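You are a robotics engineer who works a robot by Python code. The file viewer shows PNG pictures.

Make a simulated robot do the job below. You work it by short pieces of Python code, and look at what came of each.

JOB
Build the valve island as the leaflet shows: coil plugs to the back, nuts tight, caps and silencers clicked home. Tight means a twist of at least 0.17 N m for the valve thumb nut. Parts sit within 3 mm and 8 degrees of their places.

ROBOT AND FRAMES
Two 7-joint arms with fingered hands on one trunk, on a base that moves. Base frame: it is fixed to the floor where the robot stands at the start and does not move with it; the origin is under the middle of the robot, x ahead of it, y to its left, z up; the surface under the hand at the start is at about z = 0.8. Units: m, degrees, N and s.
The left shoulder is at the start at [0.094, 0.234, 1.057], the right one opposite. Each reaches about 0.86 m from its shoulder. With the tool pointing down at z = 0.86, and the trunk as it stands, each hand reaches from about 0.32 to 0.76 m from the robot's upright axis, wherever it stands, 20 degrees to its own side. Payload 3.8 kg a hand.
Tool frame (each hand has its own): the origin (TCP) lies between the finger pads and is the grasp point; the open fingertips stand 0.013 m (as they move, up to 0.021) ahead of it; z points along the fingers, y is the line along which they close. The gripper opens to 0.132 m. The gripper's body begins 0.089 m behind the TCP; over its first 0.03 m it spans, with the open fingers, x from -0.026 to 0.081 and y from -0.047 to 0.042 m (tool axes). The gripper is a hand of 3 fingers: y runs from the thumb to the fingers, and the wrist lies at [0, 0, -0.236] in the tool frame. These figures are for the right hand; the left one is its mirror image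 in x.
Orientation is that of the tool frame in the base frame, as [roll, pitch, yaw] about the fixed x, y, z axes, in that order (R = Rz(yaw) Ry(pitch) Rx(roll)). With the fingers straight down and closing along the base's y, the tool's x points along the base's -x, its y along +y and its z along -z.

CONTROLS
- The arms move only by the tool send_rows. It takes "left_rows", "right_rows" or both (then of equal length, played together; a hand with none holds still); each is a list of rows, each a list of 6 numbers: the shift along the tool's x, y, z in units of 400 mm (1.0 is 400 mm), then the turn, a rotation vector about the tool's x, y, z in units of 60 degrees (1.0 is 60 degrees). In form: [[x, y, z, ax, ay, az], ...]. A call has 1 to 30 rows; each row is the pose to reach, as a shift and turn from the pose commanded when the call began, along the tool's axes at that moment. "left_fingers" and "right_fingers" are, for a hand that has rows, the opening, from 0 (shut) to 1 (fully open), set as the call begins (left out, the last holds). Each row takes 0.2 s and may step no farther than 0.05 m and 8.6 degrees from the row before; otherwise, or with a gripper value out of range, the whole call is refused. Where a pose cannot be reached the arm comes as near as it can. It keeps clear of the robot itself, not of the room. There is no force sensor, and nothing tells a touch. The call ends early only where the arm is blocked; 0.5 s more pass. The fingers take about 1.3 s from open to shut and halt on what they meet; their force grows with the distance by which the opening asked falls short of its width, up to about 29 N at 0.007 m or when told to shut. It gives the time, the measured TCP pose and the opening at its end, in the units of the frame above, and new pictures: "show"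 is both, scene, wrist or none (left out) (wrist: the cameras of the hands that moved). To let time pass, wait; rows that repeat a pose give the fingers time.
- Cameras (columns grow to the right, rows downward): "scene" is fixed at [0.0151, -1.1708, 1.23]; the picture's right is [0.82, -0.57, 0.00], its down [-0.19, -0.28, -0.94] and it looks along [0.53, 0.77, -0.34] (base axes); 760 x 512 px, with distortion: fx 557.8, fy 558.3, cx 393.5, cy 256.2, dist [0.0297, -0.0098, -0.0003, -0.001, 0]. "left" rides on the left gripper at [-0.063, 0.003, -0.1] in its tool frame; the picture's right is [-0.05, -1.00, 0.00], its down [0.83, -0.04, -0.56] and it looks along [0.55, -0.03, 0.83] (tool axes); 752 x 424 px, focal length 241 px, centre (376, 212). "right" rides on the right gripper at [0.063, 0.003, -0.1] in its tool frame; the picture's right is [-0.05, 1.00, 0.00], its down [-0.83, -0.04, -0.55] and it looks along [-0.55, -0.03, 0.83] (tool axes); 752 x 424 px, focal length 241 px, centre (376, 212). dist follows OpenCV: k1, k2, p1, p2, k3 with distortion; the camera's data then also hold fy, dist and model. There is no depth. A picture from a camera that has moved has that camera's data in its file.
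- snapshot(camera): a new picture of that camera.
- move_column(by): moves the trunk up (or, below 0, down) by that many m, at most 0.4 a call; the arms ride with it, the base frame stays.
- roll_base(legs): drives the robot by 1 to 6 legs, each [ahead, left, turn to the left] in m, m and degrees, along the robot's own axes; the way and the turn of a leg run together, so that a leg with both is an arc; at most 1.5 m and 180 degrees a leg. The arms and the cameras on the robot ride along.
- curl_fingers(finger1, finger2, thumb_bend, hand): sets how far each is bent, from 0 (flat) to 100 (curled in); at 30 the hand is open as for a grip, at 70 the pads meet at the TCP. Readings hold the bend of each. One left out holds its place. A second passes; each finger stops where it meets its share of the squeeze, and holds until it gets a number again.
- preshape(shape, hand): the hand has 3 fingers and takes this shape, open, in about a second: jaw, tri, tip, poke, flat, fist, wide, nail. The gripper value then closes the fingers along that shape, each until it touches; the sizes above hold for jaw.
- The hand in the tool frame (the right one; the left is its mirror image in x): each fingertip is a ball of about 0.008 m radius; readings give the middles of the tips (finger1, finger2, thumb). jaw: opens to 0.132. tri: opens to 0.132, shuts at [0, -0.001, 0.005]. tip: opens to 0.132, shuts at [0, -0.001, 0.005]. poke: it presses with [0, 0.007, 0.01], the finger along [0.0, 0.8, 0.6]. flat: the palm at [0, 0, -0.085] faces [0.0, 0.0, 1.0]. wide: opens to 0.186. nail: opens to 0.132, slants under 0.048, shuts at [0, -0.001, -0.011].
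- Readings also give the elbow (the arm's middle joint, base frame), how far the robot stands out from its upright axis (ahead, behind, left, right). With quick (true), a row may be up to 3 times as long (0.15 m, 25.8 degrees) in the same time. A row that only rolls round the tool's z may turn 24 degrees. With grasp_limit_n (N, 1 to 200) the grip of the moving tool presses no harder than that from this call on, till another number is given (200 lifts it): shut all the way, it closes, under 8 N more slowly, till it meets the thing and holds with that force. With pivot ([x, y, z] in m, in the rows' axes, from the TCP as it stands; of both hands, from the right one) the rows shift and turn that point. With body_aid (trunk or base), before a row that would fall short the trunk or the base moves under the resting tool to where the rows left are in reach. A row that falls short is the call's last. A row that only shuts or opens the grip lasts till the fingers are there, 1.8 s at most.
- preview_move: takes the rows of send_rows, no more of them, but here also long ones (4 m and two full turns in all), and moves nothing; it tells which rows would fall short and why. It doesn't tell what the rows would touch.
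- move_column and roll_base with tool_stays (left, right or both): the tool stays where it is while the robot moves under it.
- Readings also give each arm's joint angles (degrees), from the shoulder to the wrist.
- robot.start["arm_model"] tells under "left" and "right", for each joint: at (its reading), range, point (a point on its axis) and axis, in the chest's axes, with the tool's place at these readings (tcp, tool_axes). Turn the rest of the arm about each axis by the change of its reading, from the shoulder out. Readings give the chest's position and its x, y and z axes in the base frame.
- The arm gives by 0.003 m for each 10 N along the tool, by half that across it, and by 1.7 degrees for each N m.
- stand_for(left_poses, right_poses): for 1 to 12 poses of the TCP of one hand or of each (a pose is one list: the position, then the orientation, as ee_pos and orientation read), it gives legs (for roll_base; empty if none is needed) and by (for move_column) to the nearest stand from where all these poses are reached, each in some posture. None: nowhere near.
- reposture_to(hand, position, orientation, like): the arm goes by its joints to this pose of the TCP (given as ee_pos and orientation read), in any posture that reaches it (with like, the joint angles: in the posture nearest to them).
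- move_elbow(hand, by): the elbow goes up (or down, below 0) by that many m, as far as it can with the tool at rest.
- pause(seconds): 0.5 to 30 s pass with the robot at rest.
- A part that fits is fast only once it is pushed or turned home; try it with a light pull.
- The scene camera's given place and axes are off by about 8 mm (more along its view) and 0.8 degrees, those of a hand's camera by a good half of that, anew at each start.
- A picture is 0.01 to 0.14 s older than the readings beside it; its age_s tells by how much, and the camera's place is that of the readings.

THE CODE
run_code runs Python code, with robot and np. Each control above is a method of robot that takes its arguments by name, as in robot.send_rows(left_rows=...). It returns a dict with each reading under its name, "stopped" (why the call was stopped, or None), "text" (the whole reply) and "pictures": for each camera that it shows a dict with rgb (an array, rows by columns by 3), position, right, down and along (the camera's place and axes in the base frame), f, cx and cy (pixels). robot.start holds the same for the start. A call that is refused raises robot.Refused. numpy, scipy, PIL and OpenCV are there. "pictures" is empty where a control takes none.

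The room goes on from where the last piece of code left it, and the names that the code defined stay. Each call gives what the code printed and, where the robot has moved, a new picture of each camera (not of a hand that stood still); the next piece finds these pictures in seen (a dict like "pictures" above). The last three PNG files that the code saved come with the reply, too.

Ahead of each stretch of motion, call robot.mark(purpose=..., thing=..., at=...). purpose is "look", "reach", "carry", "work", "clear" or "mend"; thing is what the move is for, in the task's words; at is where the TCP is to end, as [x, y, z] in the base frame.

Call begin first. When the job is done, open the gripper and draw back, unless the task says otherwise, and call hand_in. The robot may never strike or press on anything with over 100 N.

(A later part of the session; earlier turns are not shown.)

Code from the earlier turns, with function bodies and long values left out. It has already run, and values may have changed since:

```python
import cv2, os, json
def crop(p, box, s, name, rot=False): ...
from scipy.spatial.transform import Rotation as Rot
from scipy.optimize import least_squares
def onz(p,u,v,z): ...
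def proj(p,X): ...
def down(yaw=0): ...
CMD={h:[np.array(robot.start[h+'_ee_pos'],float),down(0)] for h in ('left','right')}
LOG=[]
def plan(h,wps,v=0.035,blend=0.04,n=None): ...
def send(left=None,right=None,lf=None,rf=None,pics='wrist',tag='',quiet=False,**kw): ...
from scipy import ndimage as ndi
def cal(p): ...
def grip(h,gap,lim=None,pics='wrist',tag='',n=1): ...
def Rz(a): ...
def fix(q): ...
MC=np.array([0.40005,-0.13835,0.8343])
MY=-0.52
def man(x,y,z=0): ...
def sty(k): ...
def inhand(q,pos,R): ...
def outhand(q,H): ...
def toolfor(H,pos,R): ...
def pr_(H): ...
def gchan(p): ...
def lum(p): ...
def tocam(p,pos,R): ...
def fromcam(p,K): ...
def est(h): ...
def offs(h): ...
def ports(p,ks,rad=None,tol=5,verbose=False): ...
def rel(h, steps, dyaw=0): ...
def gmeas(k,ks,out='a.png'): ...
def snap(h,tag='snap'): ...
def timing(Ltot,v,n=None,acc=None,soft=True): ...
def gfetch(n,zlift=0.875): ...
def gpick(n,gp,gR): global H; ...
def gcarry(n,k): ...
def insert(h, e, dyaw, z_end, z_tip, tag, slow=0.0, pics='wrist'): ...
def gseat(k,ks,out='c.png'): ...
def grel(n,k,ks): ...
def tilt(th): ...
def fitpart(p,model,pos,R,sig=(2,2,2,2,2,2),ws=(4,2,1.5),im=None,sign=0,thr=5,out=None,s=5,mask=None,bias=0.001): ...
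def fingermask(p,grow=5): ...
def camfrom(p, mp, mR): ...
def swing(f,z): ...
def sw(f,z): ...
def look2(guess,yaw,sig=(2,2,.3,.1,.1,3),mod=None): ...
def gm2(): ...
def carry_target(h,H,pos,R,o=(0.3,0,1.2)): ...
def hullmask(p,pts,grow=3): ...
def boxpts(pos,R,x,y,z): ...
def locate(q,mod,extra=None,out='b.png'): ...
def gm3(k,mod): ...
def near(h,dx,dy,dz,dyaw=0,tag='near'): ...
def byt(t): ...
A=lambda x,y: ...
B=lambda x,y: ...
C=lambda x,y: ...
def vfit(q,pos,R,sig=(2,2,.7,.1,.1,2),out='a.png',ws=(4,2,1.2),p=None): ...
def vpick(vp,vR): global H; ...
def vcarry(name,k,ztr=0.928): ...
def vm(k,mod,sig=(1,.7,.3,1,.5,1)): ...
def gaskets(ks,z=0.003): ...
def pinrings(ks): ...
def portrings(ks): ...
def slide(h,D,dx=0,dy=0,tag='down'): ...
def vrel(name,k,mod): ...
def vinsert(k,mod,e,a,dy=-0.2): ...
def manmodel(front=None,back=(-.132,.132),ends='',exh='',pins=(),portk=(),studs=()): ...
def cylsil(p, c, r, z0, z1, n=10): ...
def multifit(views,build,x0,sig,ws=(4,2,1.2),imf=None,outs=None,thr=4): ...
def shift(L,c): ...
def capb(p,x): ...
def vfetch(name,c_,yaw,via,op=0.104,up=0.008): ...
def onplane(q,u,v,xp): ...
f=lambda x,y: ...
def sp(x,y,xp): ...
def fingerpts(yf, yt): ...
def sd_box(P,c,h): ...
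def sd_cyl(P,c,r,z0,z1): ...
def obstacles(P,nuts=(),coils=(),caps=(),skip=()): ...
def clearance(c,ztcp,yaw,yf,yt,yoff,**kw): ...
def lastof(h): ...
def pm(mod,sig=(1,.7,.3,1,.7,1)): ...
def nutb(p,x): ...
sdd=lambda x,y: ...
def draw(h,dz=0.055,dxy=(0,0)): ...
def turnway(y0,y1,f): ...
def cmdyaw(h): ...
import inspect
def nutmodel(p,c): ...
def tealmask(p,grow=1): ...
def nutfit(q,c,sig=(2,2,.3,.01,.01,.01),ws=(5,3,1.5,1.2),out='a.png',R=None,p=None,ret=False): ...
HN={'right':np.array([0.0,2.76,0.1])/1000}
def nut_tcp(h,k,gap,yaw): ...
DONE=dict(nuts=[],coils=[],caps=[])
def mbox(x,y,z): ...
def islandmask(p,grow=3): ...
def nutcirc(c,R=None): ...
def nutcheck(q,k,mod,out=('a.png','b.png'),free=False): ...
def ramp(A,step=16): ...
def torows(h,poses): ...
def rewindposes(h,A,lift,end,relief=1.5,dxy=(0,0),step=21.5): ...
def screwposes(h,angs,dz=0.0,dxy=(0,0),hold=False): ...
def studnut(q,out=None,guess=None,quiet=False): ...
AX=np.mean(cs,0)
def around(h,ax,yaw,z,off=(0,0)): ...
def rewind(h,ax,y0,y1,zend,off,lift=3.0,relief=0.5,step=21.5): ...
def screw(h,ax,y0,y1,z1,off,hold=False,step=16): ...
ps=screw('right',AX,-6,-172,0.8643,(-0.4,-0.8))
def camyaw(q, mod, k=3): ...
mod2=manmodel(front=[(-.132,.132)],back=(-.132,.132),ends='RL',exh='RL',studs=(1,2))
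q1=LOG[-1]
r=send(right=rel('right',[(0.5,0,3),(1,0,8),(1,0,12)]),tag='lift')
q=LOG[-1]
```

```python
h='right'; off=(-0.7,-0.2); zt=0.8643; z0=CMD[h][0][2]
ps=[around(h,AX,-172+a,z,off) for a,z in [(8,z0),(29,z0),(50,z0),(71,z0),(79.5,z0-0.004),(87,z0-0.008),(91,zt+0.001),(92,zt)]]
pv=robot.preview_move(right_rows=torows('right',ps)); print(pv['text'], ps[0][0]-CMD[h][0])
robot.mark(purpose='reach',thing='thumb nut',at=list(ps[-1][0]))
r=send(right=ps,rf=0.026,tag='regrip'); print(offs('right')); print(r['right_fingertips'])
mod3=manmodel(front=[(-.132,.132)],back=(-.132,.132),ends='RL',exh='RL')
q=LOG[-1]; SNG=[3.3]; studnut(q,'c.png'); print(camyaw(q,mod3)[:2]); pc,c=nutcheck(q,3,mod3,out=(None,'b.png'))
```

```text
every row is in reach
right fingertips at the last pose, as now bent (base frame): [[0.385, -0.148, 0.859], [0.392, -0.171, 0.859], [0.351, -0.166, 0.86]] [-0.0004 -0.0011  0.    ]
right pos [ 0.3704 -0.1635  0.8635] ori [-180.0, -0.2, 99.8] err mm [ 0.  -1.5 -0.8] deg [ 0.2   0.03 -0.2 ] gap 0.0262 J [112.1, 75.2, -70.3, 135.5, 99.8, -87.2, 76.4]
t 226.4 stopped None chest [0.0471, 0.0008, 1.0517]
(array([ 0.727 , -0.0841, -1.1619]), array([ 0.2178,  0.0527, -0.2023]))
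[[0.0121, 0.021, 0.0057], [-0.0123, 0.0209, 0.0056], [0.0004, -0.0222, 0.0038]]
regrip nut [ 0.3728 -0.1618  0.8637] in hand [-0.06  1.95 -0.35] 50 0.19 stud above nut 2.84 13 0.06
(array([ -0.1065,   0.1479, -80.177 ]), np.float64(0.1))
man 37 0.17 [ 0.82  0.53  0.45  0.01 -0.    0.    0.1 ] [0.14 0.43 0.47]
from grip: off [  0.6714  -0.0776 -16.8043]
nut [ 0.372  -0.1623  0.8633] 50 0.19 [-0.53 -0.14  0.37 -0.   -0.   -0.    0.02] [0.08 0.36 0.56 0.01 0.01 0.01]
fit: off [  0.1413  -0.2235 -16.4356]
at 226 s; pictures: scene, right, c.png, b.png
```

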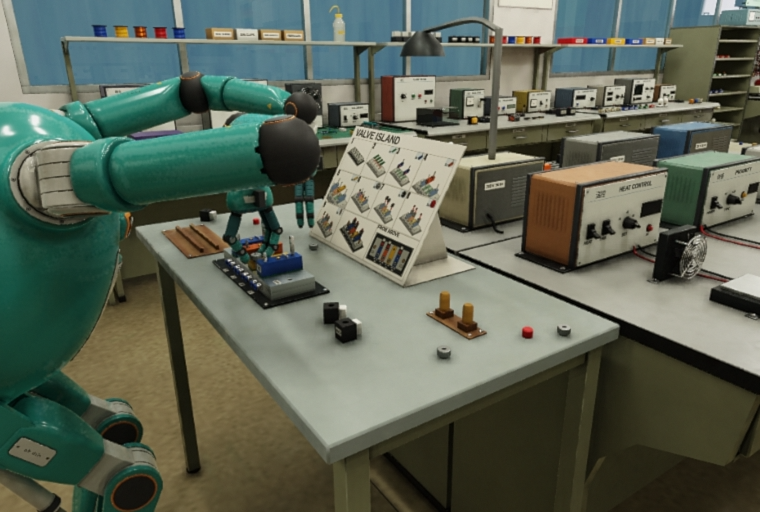

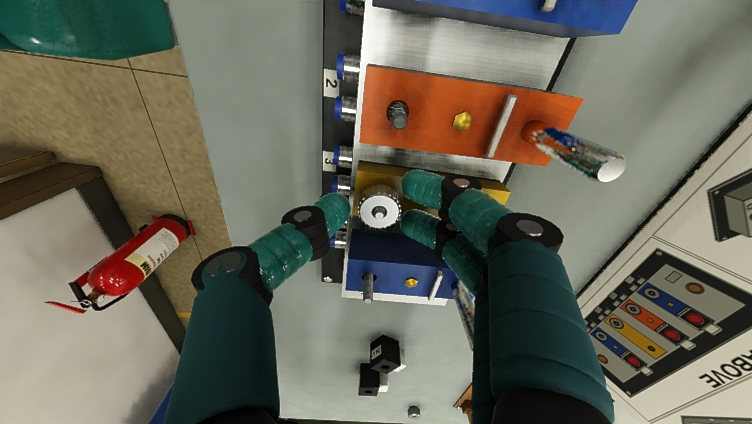

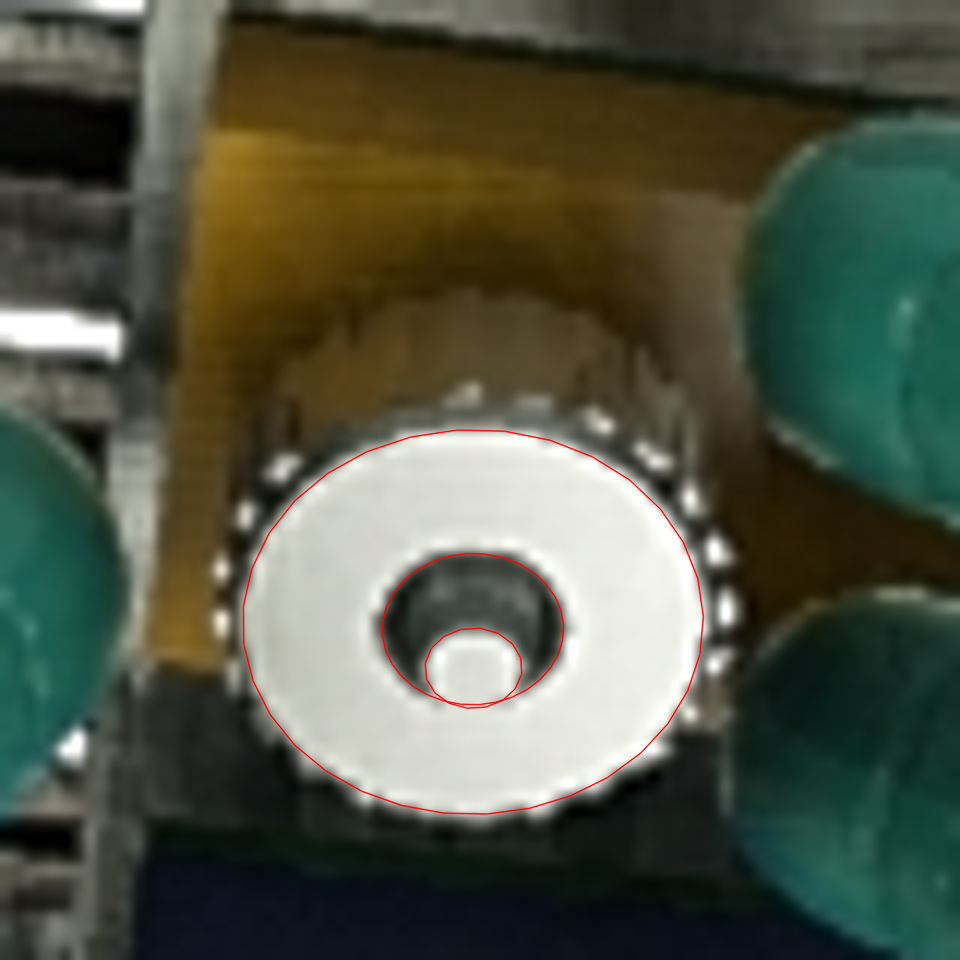

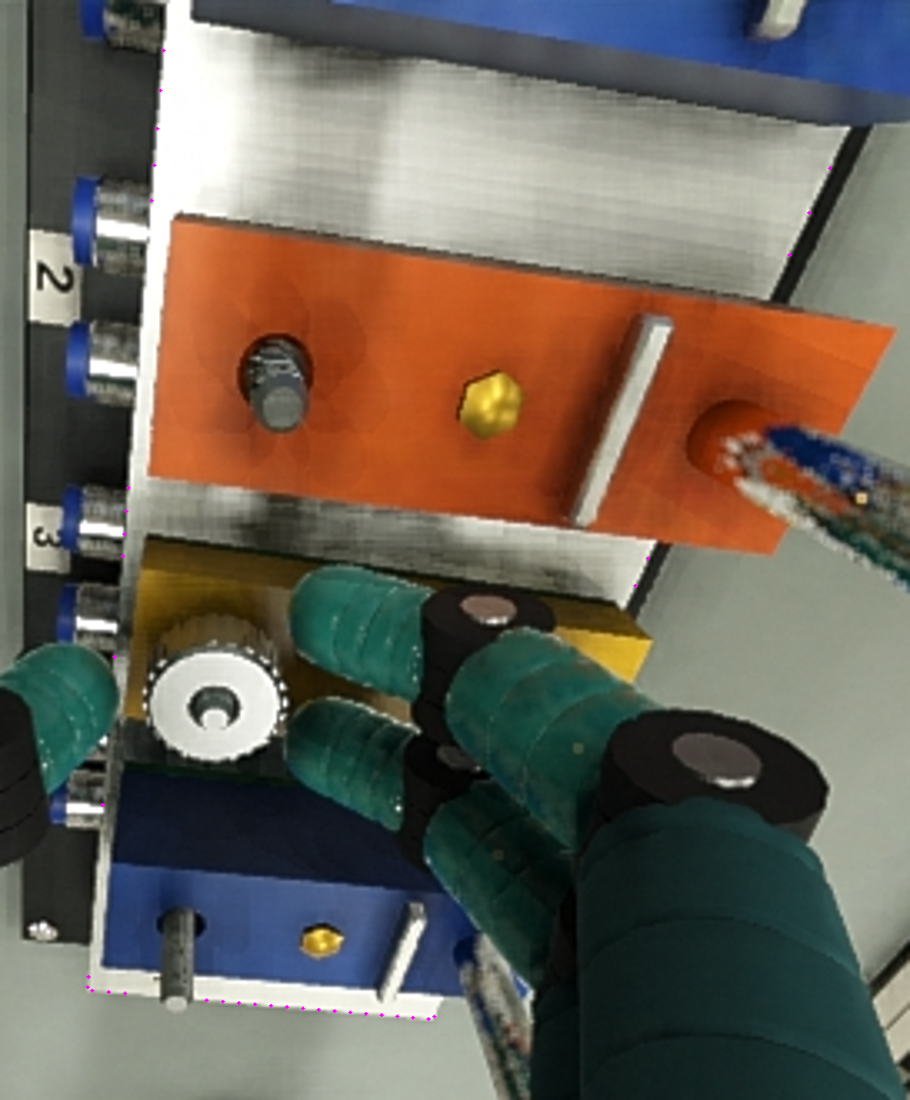

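```python
def ribphase(q,c=None,N=24,r=0.0106,dz=-0.0008,plot=None):
    p=cal(q); c=studnut(q,quiet=True) if c is None else c
    a=np.radians(np.arange(0,360,1.)); P=c+np.stack([r*np.cos(a),r*np.sin(a),np.full_like(a,dz)],1); uv=proj(p,P)
    v=ndi.map_coordinates(lum(p),[uv[:,1],uv[:,0]],order=1); m=tealmask(p,2); ok=~m[uv[:,1].round().astype(int),uv[:,0].round().astype(int)]
    v=v-ndi.uniform_filter1d(v,15,mode='wrap'); v=v*ok
    F=lambda N:(v*np.exp(1j*N*a)).sum()/max(ok.sum(),1)
    if plot: print({n:round(abs(F(n)),1) for n in range(18,32)})
    f=F(N); return round(float(np.degrees(np.angle(f))/N%(360/N)),2),round(abs(f),1),int(ok.sum())
q0=LOG[-1]; print(ribphase(q0,plot=True))
robot.mark(purpose='work',thing='thumb nut',at=list(CMD['right'][0]))
ps=[tuple(CMD['right'])]+[around('right',AX,-80-a,0.8643,(-0.7,-0.2)) for a in (2,5,8,10)]
r=send(right=ps,rf=0.0,grasp_limit_n=200,tag='twist'); print(offs('right')); print(r['right_fingertips'])
q=LOG[-1]; studnut(q); print(camyaw(q,mod3)[:2]); print(ribphase(q)); crop(q,(340,160,420,240),12,'c.png')
```

```text
{18: np.float64(0.6), 19: np.float64(4.2), 20: np.float64(1.1), 21: np.float64(0.9), 22: np.float64(7.5), 23: np.float64(4.1), 24: np.float64(23.5), 25: np.float64(7.5), 26: np.float64(5.3), 27: np.float64(5.7), 28: np.float64(2.7), 29: np.float64(0.2), 30: np.float64(2.4), 31: np.float64(3.6)}
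(9.37, np.float64(23.5), 360)
right pos [ 0.3701 -0.1626  0.8611] ori [179.8, -0.3, 90.3] err mm [-0.2 -1.  -3.2] deg [ 0.3 -0.2  0.3] gap 0.0127 J [115.0, 76.1, -72.4, 136.0, 100.6, -86.1, 85.9]
t 228.1 stopped None chest [0.0472, 0.0, 1.0489]
(array([-0.05  , -0.716 , -1.7281]), array([ 0.2963, -0.2111,  0.2969]))
[[0.0119, 0.0121, 0.0041], [-0.0119, 0.0125, 0.0058], [0.0004, -0.014, 0.0027]]
twist nut [ 0.3726 -0.1618  0.8634] in hand [ 0.31  2.62 -0.26] 40 0.26 stud above nut 3.08 16 0.15
(array([  0.0839,   0.1986, -89.7173]), np.float64(0.1))
(9.03, np.float64(18.6), 158)
at 228 s; pictures: scene, right, c.png
```

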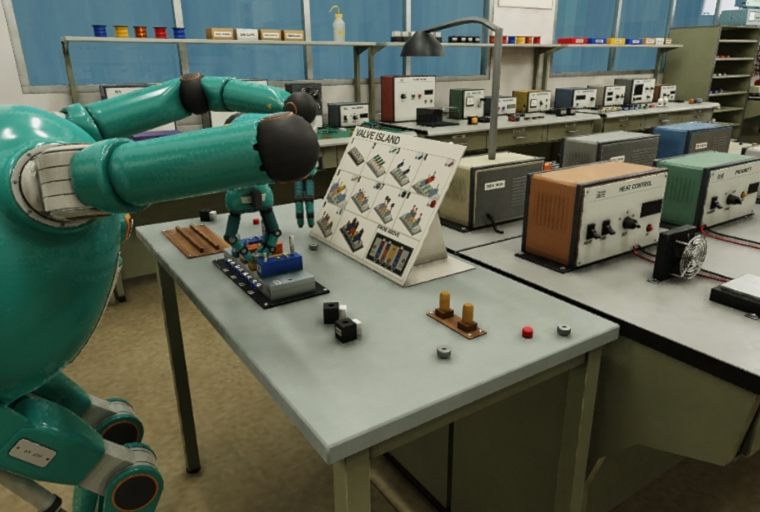

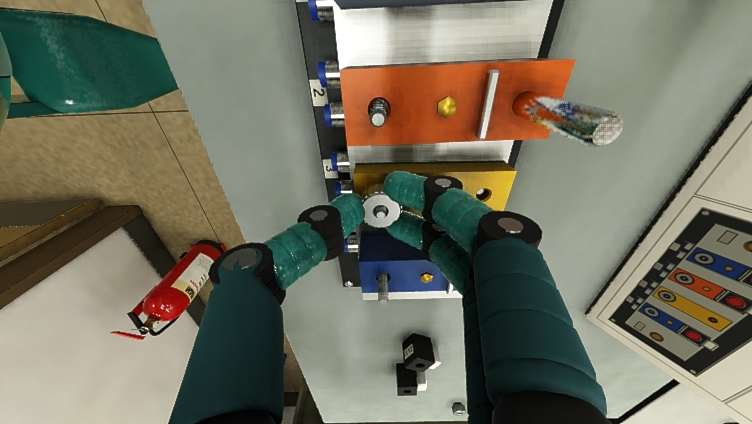

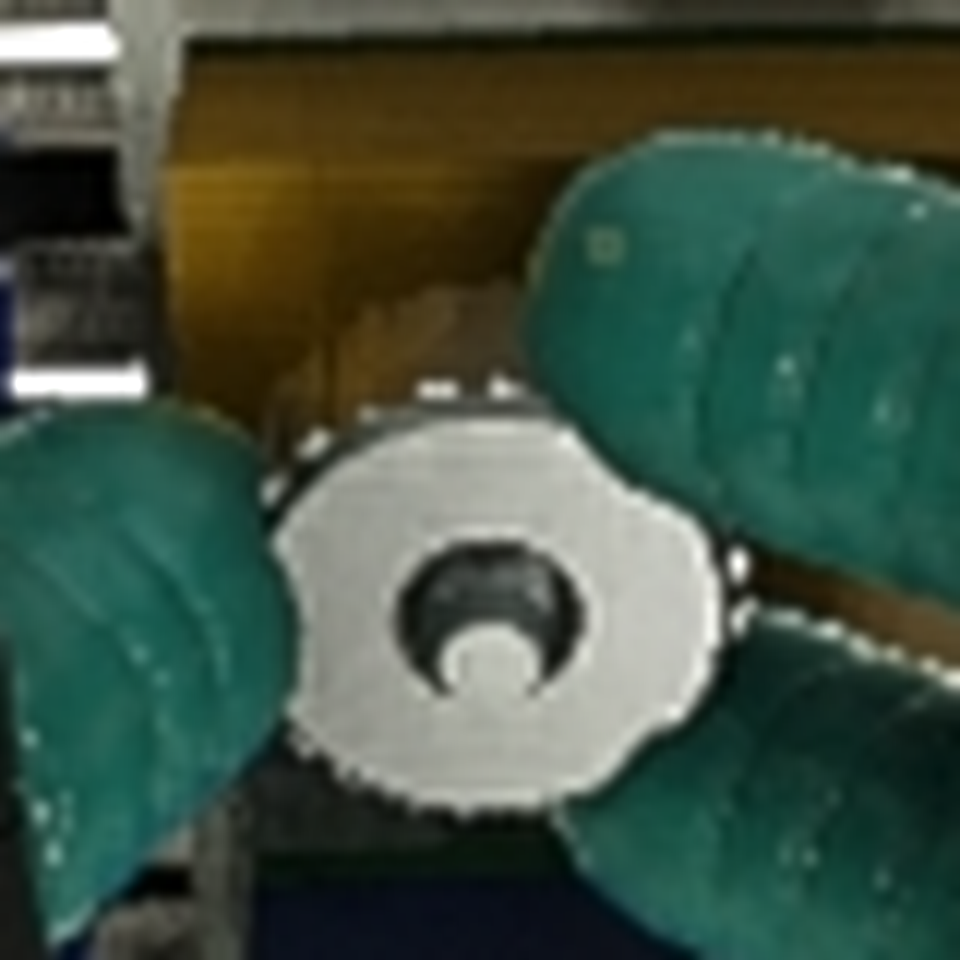

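```python
robot.mark(purpose='work',thing='thumb nut',at=list(CMD['right'][0]))
ps=[around('right',AX,-90-a,0.8646,(-0.5,-0.4)) for a in (6,14,19)]
r=send(right=ps,tag='twist'); print(offs('right')); print(r['right_fingertips'])
q=LOG[-1]; studnut(q); print(camyaw(q,mod3)[:2]); print(ribphase(q)); crop(q,(340,160,420,240),12,'c.png')
```

```text
right pos [ 0.3708 -0.1593  0.8638] ori [179.9, 0.0, 71.2] err mm [ 0.5  1.3 -0.8] deg [-0.03 -0.09  0.2 ] gap 0.0119 J [115.4, 75.4, -72.8, 135.6, 100.6, -86.2, 105.3]
t 229.0 stopped None chest [0.0471, 0.0002, 1.0489]
(array([ 0.7639,  1.2632, -0.7144]), array([ 0.0305, -0.1236,  0.2058]))
[[0.0113, 0.0101, 0.0047], [-0.0119, 0.014, 0.0051], [0.0004, -0.014, 0.0027]]
twist nut [ 0.373  -0.1619  0.864 ] in hand [-1.42  2.61 -0.19] 30 0.29 stud above nut 3.1 11 0.05
(array([   0.1259,    0.055 , -108.7698]), np.float64(0.15))
(5.48, np.float64(5.6), 140)
at 229 s; pictures: scene, right, c.png
```

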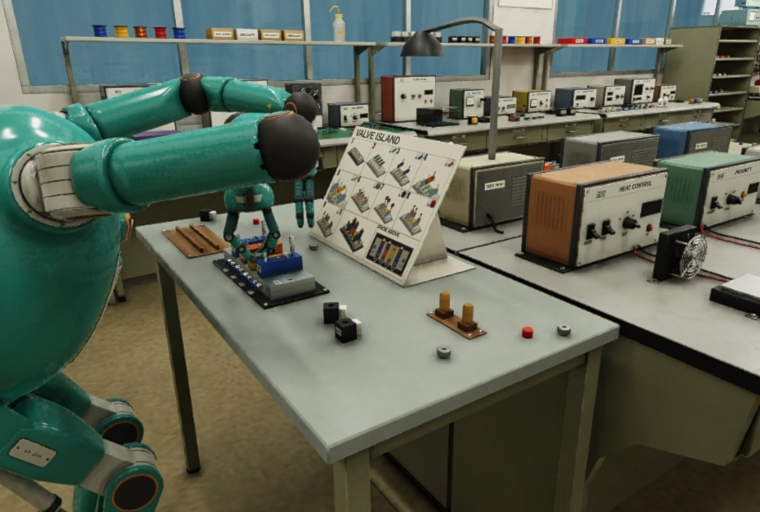

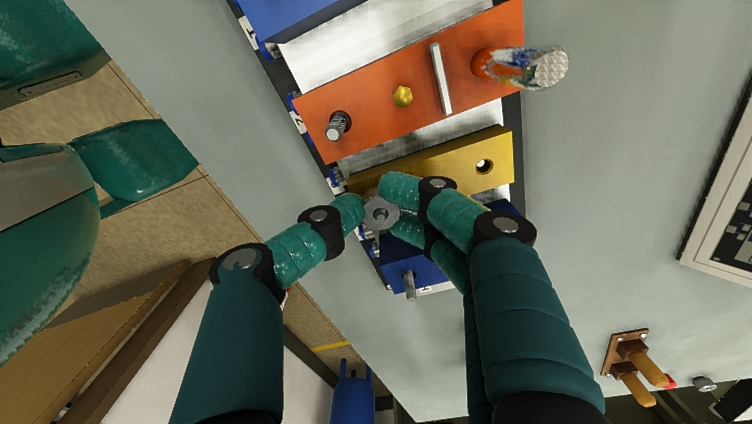

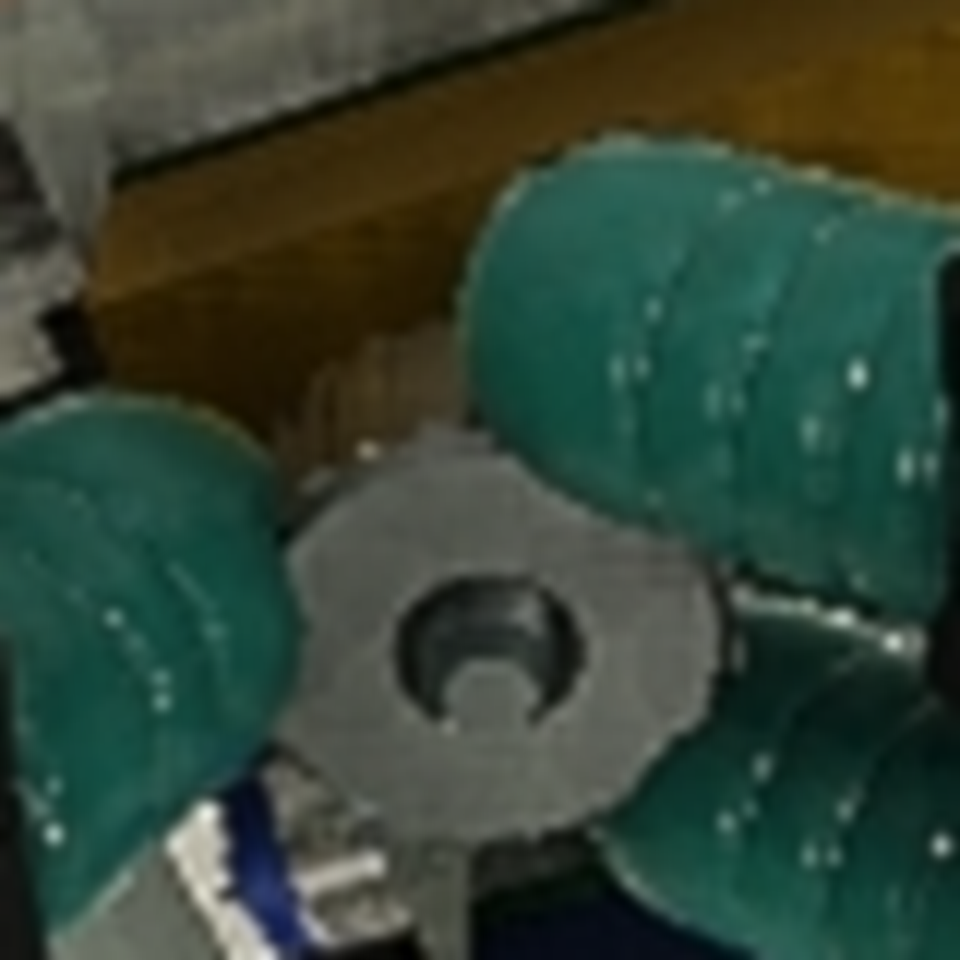

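```python
def relrot(qa,qb):
    # turn of the camera between two pictures, from far-away features (rotation) and near ones
    pa,pb=cal(qa),cal(qb); ga,gb=[cv2.cvtColor(x['rgb'],cv2.COLOR_RGB2GRAY) for x in (qa,qb)]
    m=(~(fingermask(pa,12)|fingermask(pb,12))).astype(np.uint8); m[170:260,330:430]=0
    pts=cv2.goodFeaturesToTrack(ga,300,0.01,6,mask=m); p2,st,err=cv2.calcOpticalFlowPyrLK(ga,gb,pts,None,winSize=(15,15),maxLevel=2)
    a=pts[st[:,0]==1,0]; b=p2[st[:,0]==1,0]
    X=[]
    for u in a:
        x=onz(pa,u,0.801)
        if abs(x[0]-MC[0])<0.06 and abs(x[1]-MC[1])<0.14: x=onz(pa,u,0.855)
        elif x[0]<0.28: x=onz(pa,u,0.1)
        X.append(x)
    X=np.array(X); tp=qa['tool'][0]
    f=lambda v:np.r_[(proj(pa,tp+Rot.from_rotvec(np.radians(v[:3])).inv().apply(X-tp-v[3:]/1000))-b).ravel()/0.2,v[3:]/2]
    s=least_squares(f,np.zeros(6),loss='soft_l1'); return np.round(s.x,2),len(a),round(float(np.median(np.abs(s.fun))*0.2),2)
qa=LOG[-1]; qs=snap('right'); print('creep since',relrot(qa,qs), qs['rd']['right_orientation'] if 'right_orientation' in qs['rd'] else None)
robot.mark(purpose='clear',thing='thumb nut',at=list(CMD['right'][0]))
r=grip('right',0.026,tag='open'); print(offs('right')); print(r['right_fingertips'])
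q=LOG[-1]; print('spring-back',relrot(qs,q)); studnut(q); print(ribphase(q)); crop(q,(340,160,420,240),12,'c.png')
```

```text
Traceback (most recent call last):
  File "code121", line 17, in <module>
    qa=LOG[-1]; qs=snap('right'); print('creep since',relrot(qa,qs), qs['rd']['right_orientation'] if 'right_orientation' in qs['rd'] else None)
                                                      ~~~~~~^^^^^^^
  File "code121", line 10, in relrot
    x=onz(pa,u,0.801)
TypeError: onz() missing 1 required positional argument: 'z'
at 229 s; pictures: none, as the robot has not moved
```

```python
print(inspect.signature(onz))
def relrot(qa,qb):
    pa,pb=cal(qa),cal(qb); ga,gb=[cv2.cvtColor(x['rgb'],cv2.COLOR_RGB2GRAY) for x in (qa,qb)]
    m=(~(fingermask(pa,12)|fingermask(pb,12))).astype(np.uint8); m[170:260,330:430]=0; m[200:,160:600]=0
    pts=cv2.goodFeaturesToTrack(ga,300,0.01,6,mask=m); p2,st,err=cv2.calcOpticalFlowPyrLK(ga,gb,pts,None,winSize=(15,15),maxLevel=2)
    a=pts[st[:,0]==1,0]; b=p2[st[:,0]==1,0]
    X=[]
    for u in a:
        x=onz(pa,u[0],u[1],0.801)
        if abs(x[0]-MC[0])<0.06 and abs(x[1]-MC[1])<0.14: x=onz(pa,u[0],u[1],0.855)
        elif x[0]<0.28: x=onz(pa,u[0],u[1],0.1)
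        X.append(x)
    X=np.array(X); tp=qa['tool'][0]; a0=proj(pa,X)
    f=lambda v:np.r_[(proj(pa,tp+Rot.from_rotvec(np.radians(v[:3])).inv().apply(X-tp-v[3:]/1000))-a0-(b-a)).ravel()/0.2,v[3:]/2]
    s=least_squares(f,np.zeros(6),loss='soft_l1'); return np.round(s.x,2),len(a),round(float(np.median(np.abs(s.fun))*0.2),2)
qa=[x for x in LOG if x['tag']=='twist'][-1]; qs=LOG[-1]; print(qs['tag'],'creep since',relrot(qa,qs))
robot.mark(purpose='clear',thing='thumb nut',at=list(CMD['right'][0]))
r=grip('right',0.026,tag='open'); print(offs('right')); print(r['right_fingertips'])
q=LOG[-1]; print('spring-back',relrot(qs,q)); studnut(q); print(ribphase(q)); crop(q,(340,160,420,240),12,'c.png')
```

```text
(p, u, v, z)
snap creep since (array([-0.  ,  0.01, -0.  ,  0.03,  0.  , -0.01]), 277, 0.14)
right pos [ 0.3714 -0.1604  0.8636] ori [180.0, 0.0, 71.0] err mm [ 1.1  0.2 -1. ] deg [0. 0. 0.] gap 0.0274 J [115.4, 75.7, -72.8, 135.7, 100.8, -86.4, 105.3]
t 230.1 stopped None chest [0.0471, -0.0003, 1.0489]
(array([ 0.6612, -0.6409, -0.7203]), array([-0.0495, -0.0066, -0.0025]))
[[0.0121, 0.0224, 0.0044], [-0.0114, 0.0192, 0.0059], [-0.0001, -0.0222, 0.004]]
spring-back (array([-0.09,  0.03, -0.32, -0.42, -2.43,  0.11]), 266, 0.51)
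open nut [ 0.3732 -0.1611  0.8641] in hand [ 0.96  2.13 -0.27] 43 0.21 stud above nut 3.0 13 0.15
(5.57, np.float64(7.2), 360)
at 230 s; pictures: scene, right, c.png
```

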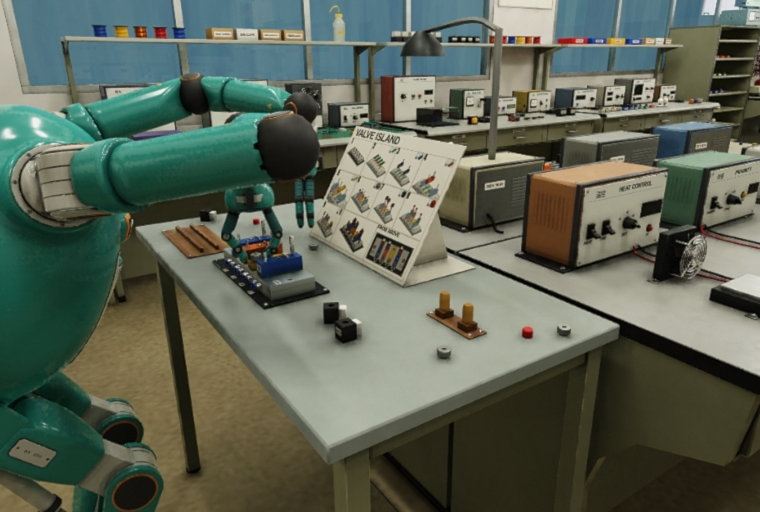

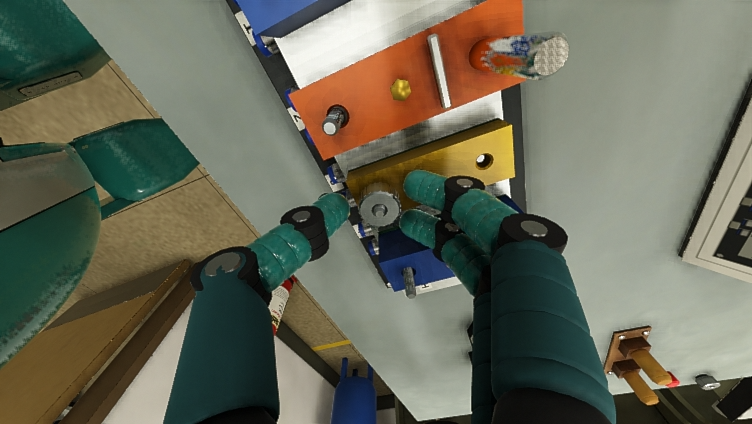

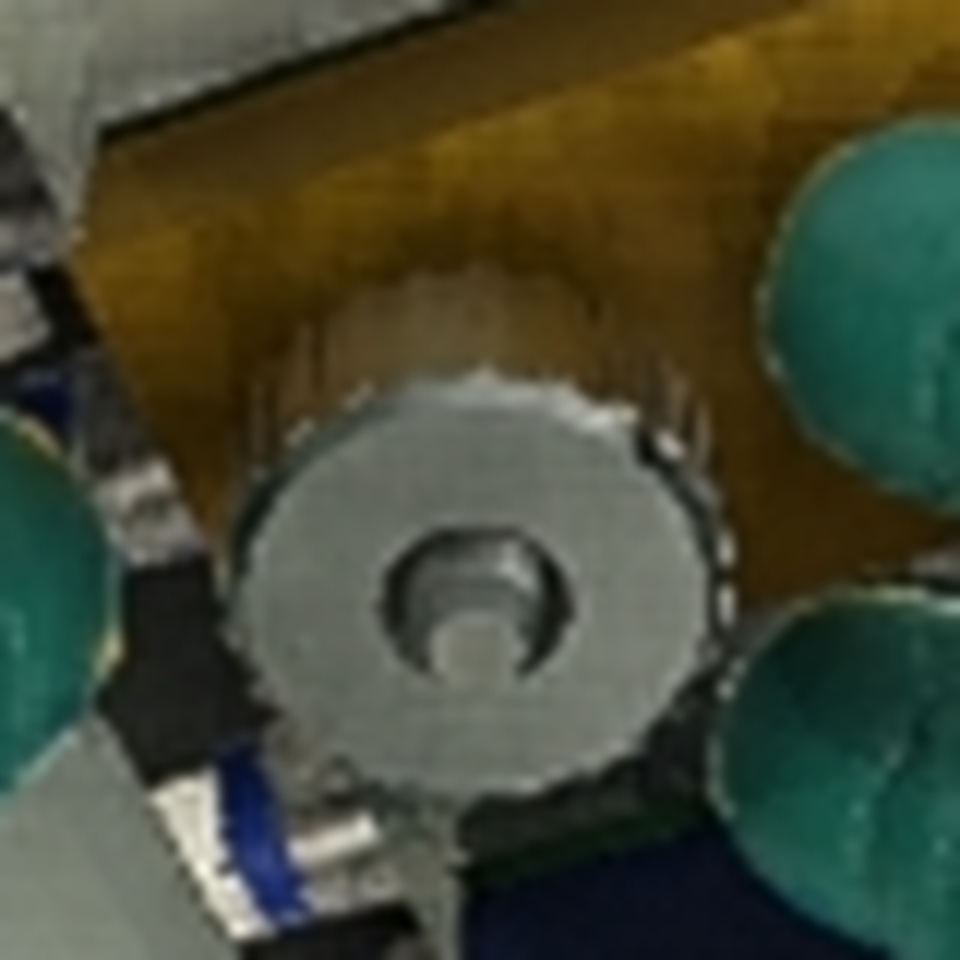

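```python
DONE['nuts'].append(3)
ql=snap('left'); n0=nutfit(ql,np.array([0.5597,-0.0345,0.815]),sig=(3,3,.3,.01,.01,.01),out='a.png')
qr=[x for x in LOG if x['tag']=='n_at'][-1]; n2=nutfit(qr,np.array([0.4911,-0.6024,0.815]),sig=(3,3,.3,.01,.01,.01),ws=(8,4,2,1.5),out='b.png')
crop(ql,(0,0,752,424),1.6,'c.png')
```

```text
nut [ 0.5604 -0.0345  0.815 ] 52 0.13 [ 0.67  0.05  0.02 -0.    0.   -0.    0.08] [0.14 0.11 0.3  0.01 0.01 0.01]
nut [ 0.4913 -0.6024  0.8166] 52 0.12 [ 0.17 -0.01  1.59 -0.   -0.   -0.   -0.35] [0.13 0.07 0.39 0.01 0.01 0.01]
at 230 s; pictures: a.png, b.png, c.png
```

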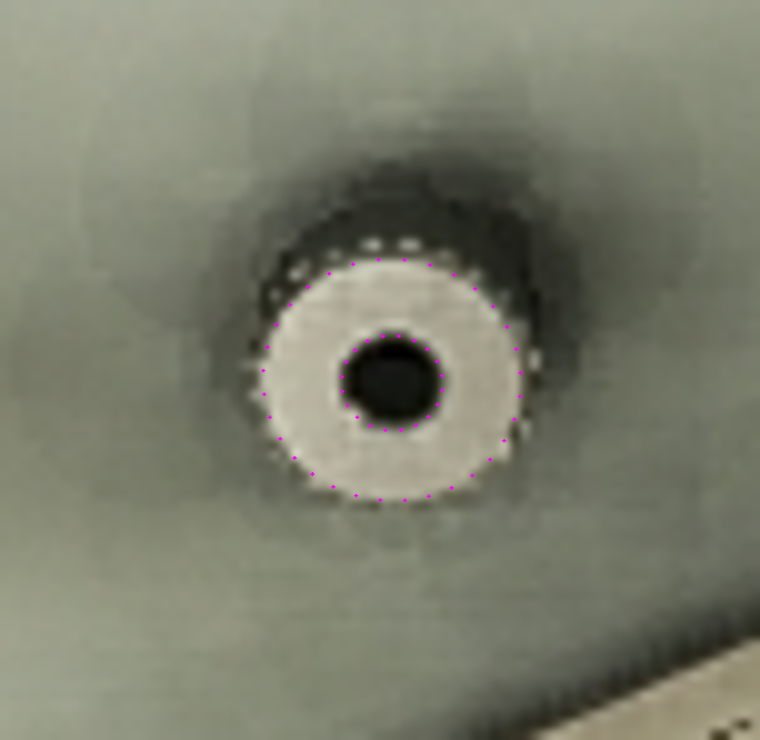

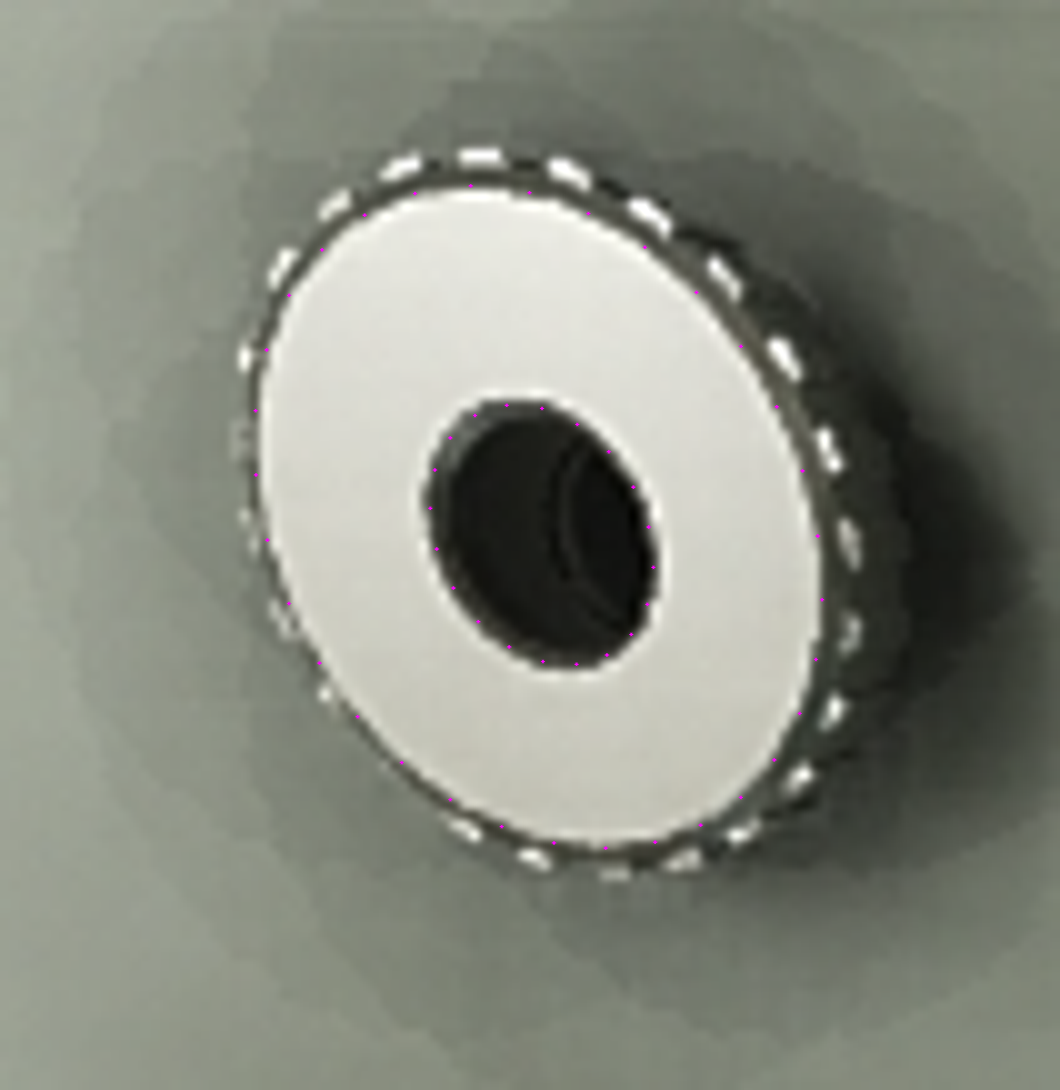

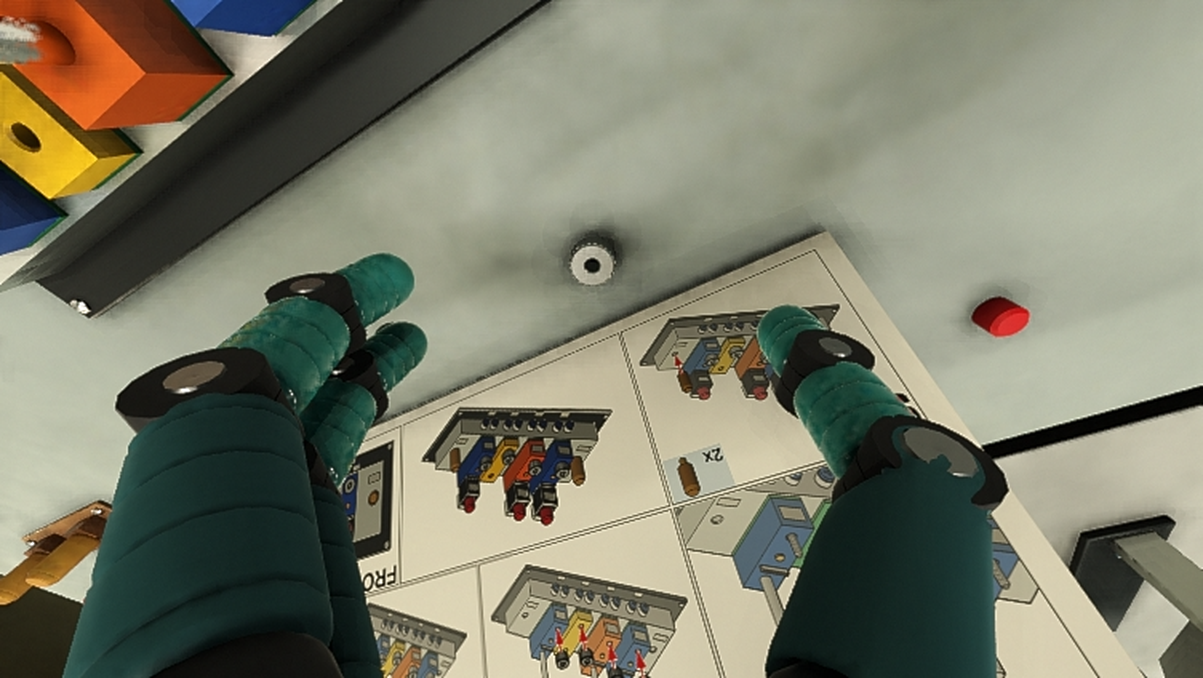

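```python
HN['left']=np.array([0,2.5,0])/1000
OFF={'left':np.array([0.5,0,1.3])/1000,'right':np.array([-0.6,-0.5,-0.3])/1000}
def pregrasp(h,n,yaw,dz=0.018): R=down(yaw); return np.array([n[0],n[1],0.815+dz])-R.apply(HN[h]*[1,1,0])-OFF[h],R
tr=pregrasp('right',n2,-20); tl=pregrasp('left',n0,150)
p0=CMD['right'][0]
pr=plan('right',[(p0+[0,0,0.068],down(-109)),(np.array([0.385,-0.25,0.94]),down(-92)),(tr[0]+[-0.004,0.012,0.06],down(-24)),tr],v=0.042,blend=0.035)
pl=plan('left',[(tl[0]+[0,0,0.025],down(150)),tl],n=len(pr))
for p_,R_ in pr: print(np.round(p_,3),round((R_*down(0).inv()).as_euler('xyz',degrees=True)[2]))
pv=robot.preview_move(right_rows=torows('right',pr),left_rows=torows('left',pl)); print(pv['text'])
```

```text
[ 0.37  -0.161  0.881] -109
[ 0.371 -0.162  0.912] -109
[ 0.375 -0.19   0.935] -103
[ 0.382 -0.229  0.938] -96
[ 0.39  -0.268  0.938] -89
[ 0.402 -0.305  0.932] -81
[ 0.413 -0.343  0.927] -73
[ 0.424 -0.381  0.922] -66
[ 0.435 -0.419  0.917] -58
[ 0.447 -0.457  0.912] -51
[ 0.458 -0.495  0.907] -43
[ 0.469 -0.532  0.901] -36
[ 0.48  -0.57   0.896] -28
[ 0.487 -0.593  0.879] -24
[ 0.489 -0.599  0.859] -22
[ 0.49  -0.602  0.846] -21
[ 0.491 -0.603  0.839] -20
[ 0.491 -0.604  0.835] -20
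[ 0.491 -0.604  0.833] -20
every row is in reach
left fingertips at the last pose, as now bent (base frame): [[0.522, -0.077, 0.828], [0.542, -0.09, 0.828], [0.592, 0.021, 0.829]]
right fingertips at the last pose, as now bent (base frame): [[0.487, -0.58, 0.828], [0.509, -0.59, 0.828], [0.483, -0.625, 0.829]]
at 230 s; pictures: scene
```

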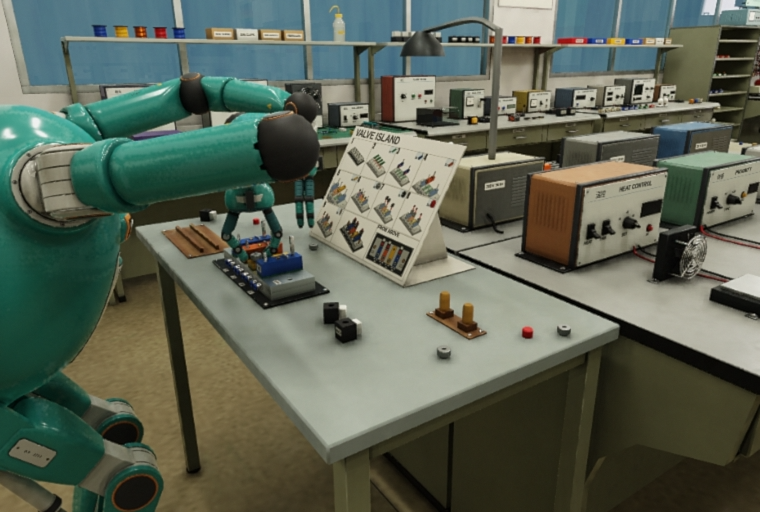

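```python
robot.mark(purpose='reach',thing='thumb nut',at=list(tr[0]))
r=send(left=pl,right=pr,lf=0.037,tag='n_pre'); print(offs('left'),offs('right'))
ql,qr=lastof('left'),lastof('right')
n0=nutfit(ql,np.array([n0[0],n0[1],0.815]),out='a.png'); print(inhand(ql,n0,Rz(0))[0]*1000)
n2=nutfit(qr,np.array([n2[0],n2[1],0.815]),out='b.png'); print(inhand(qr,n2,Rz(0))[0]*1000)
```

```text
left pos [ 0.5608 -0.0312  0.8339] ori [-179.8, -0.2, -30.0] err mm [-0.3  1.1  2.2] deg [ 0.07 -0.27  0.  ] gap 0.0371 J [128.8, 31.5, -93.2, 71.9, -73.8, 78.9, 125.2]
right pos [ 0.4902 -0.6037  0.8326] ori [179.8, -0.2, 160.1] err mm [-0.8  0.6 -0.7] deg [0.26 0.12 0.1 ] gap 0.0273 J [94.0, 100.0, -76.6, 69.5, 106.4, -81.2, -78.3]
t 234.4 stopped None chest [0.0469, -0.0003, 1.0493]
(array([-0.0262,  0.523 ,  1.8111]), array([ 0.0353, -0.2763, -0.0908])) (array([-0.4483,  0.3096, -0.8949]), array([0.258 , 0.0758, 0.1194]))
Traceback (most recent call last):
  File "code125", line 5, in <module>
    n0=nutfit(ql,np.array([n0[0],n0[1],0.815]),out='a.png'); print(inhand(ql,n0,Rz(0))[0]*1000)
  File "code91", line 8, in nutfit
    p=p or cal(q); n,R,info=fitpart(p,nutmodel(p,c),c,R or Rz(0),sig=sig,ws=ws,im=lum(p),sign=SG,thr=12,out=out,s=10,mask=tealmask(p,1),bias=0.3); print('nut',n,info['n'],info['med'],info['dx'],info['sd'][:6])
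           ~~~^^^
  File "code8", line 4, in cal
    def cal(p): return adj(p,CAL[p['cam']])
                                 ~^^^^^^^
TypeError: 'int' object is not subscriptable
at 234 s; pictures: scene, right, left
```

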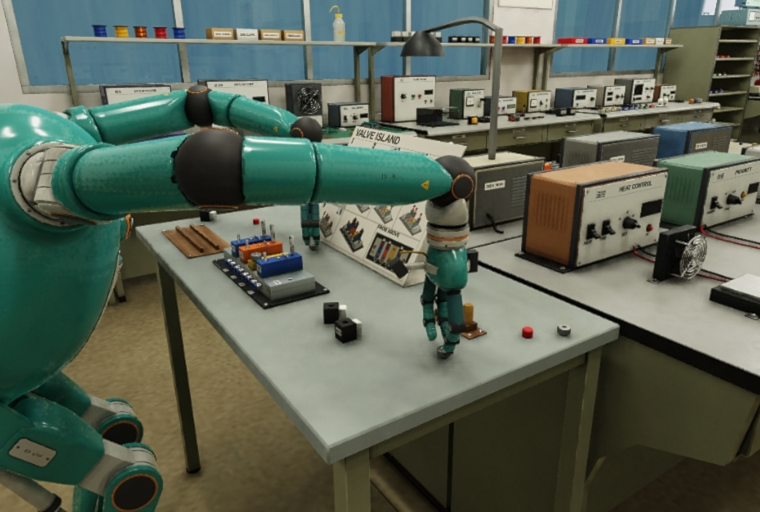

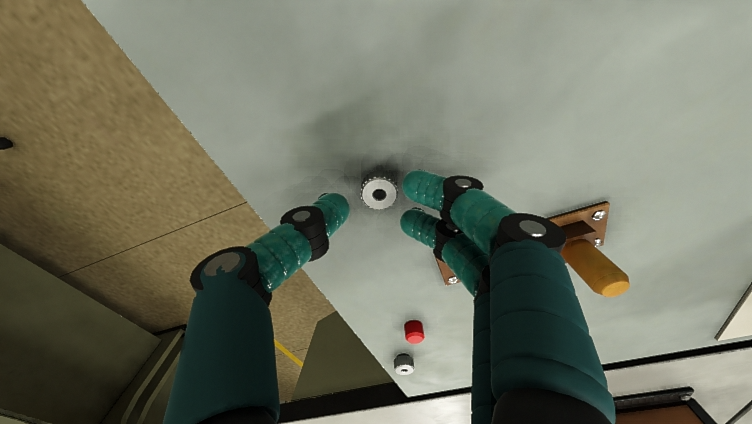

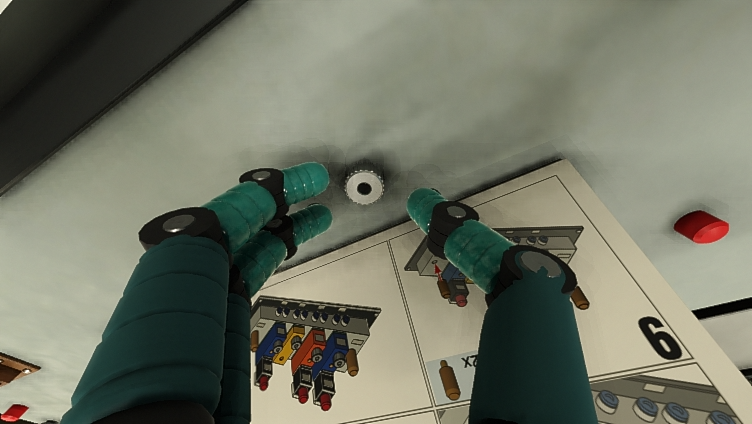

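```python
def lastq(h): return [x for x in LOG if x['cam']==h][-1]
ql,qr=lastq('left'),lastq('right')
n0=nutfit(ql,np.array([n0[0],n0[1],0.815]),out='a.png'); print(inhand(ql,n0,Rz(0))[0]*1000)
n2=nutfit(qr,np.array([n2[0],n2[1],0.815]),out='b.png'); print(inhand(qr,n2,Rz(0))[0]*1000)
```

```text
nut [ 0.5598 -0.0344  0.8151] 52 0.16 [-0.59  0.01  0.1  -0.   -0.    0.   -0.09] [0.16 0.11 0.32 0.01 0.01 0.01]
[ 0.2941  2.4729 18.3848]
nut [ 0.4914 -0.6017  0.815 ] 52 0.11 [ 0.16  0.66  0.01 -0.   -0.    0.   -0.07] [0.16 0.08 0.28 0.01 0.01 0.01]
[-0.092   2.1587 17.5667]
at 234 s; pictures: a.png, b.png
```

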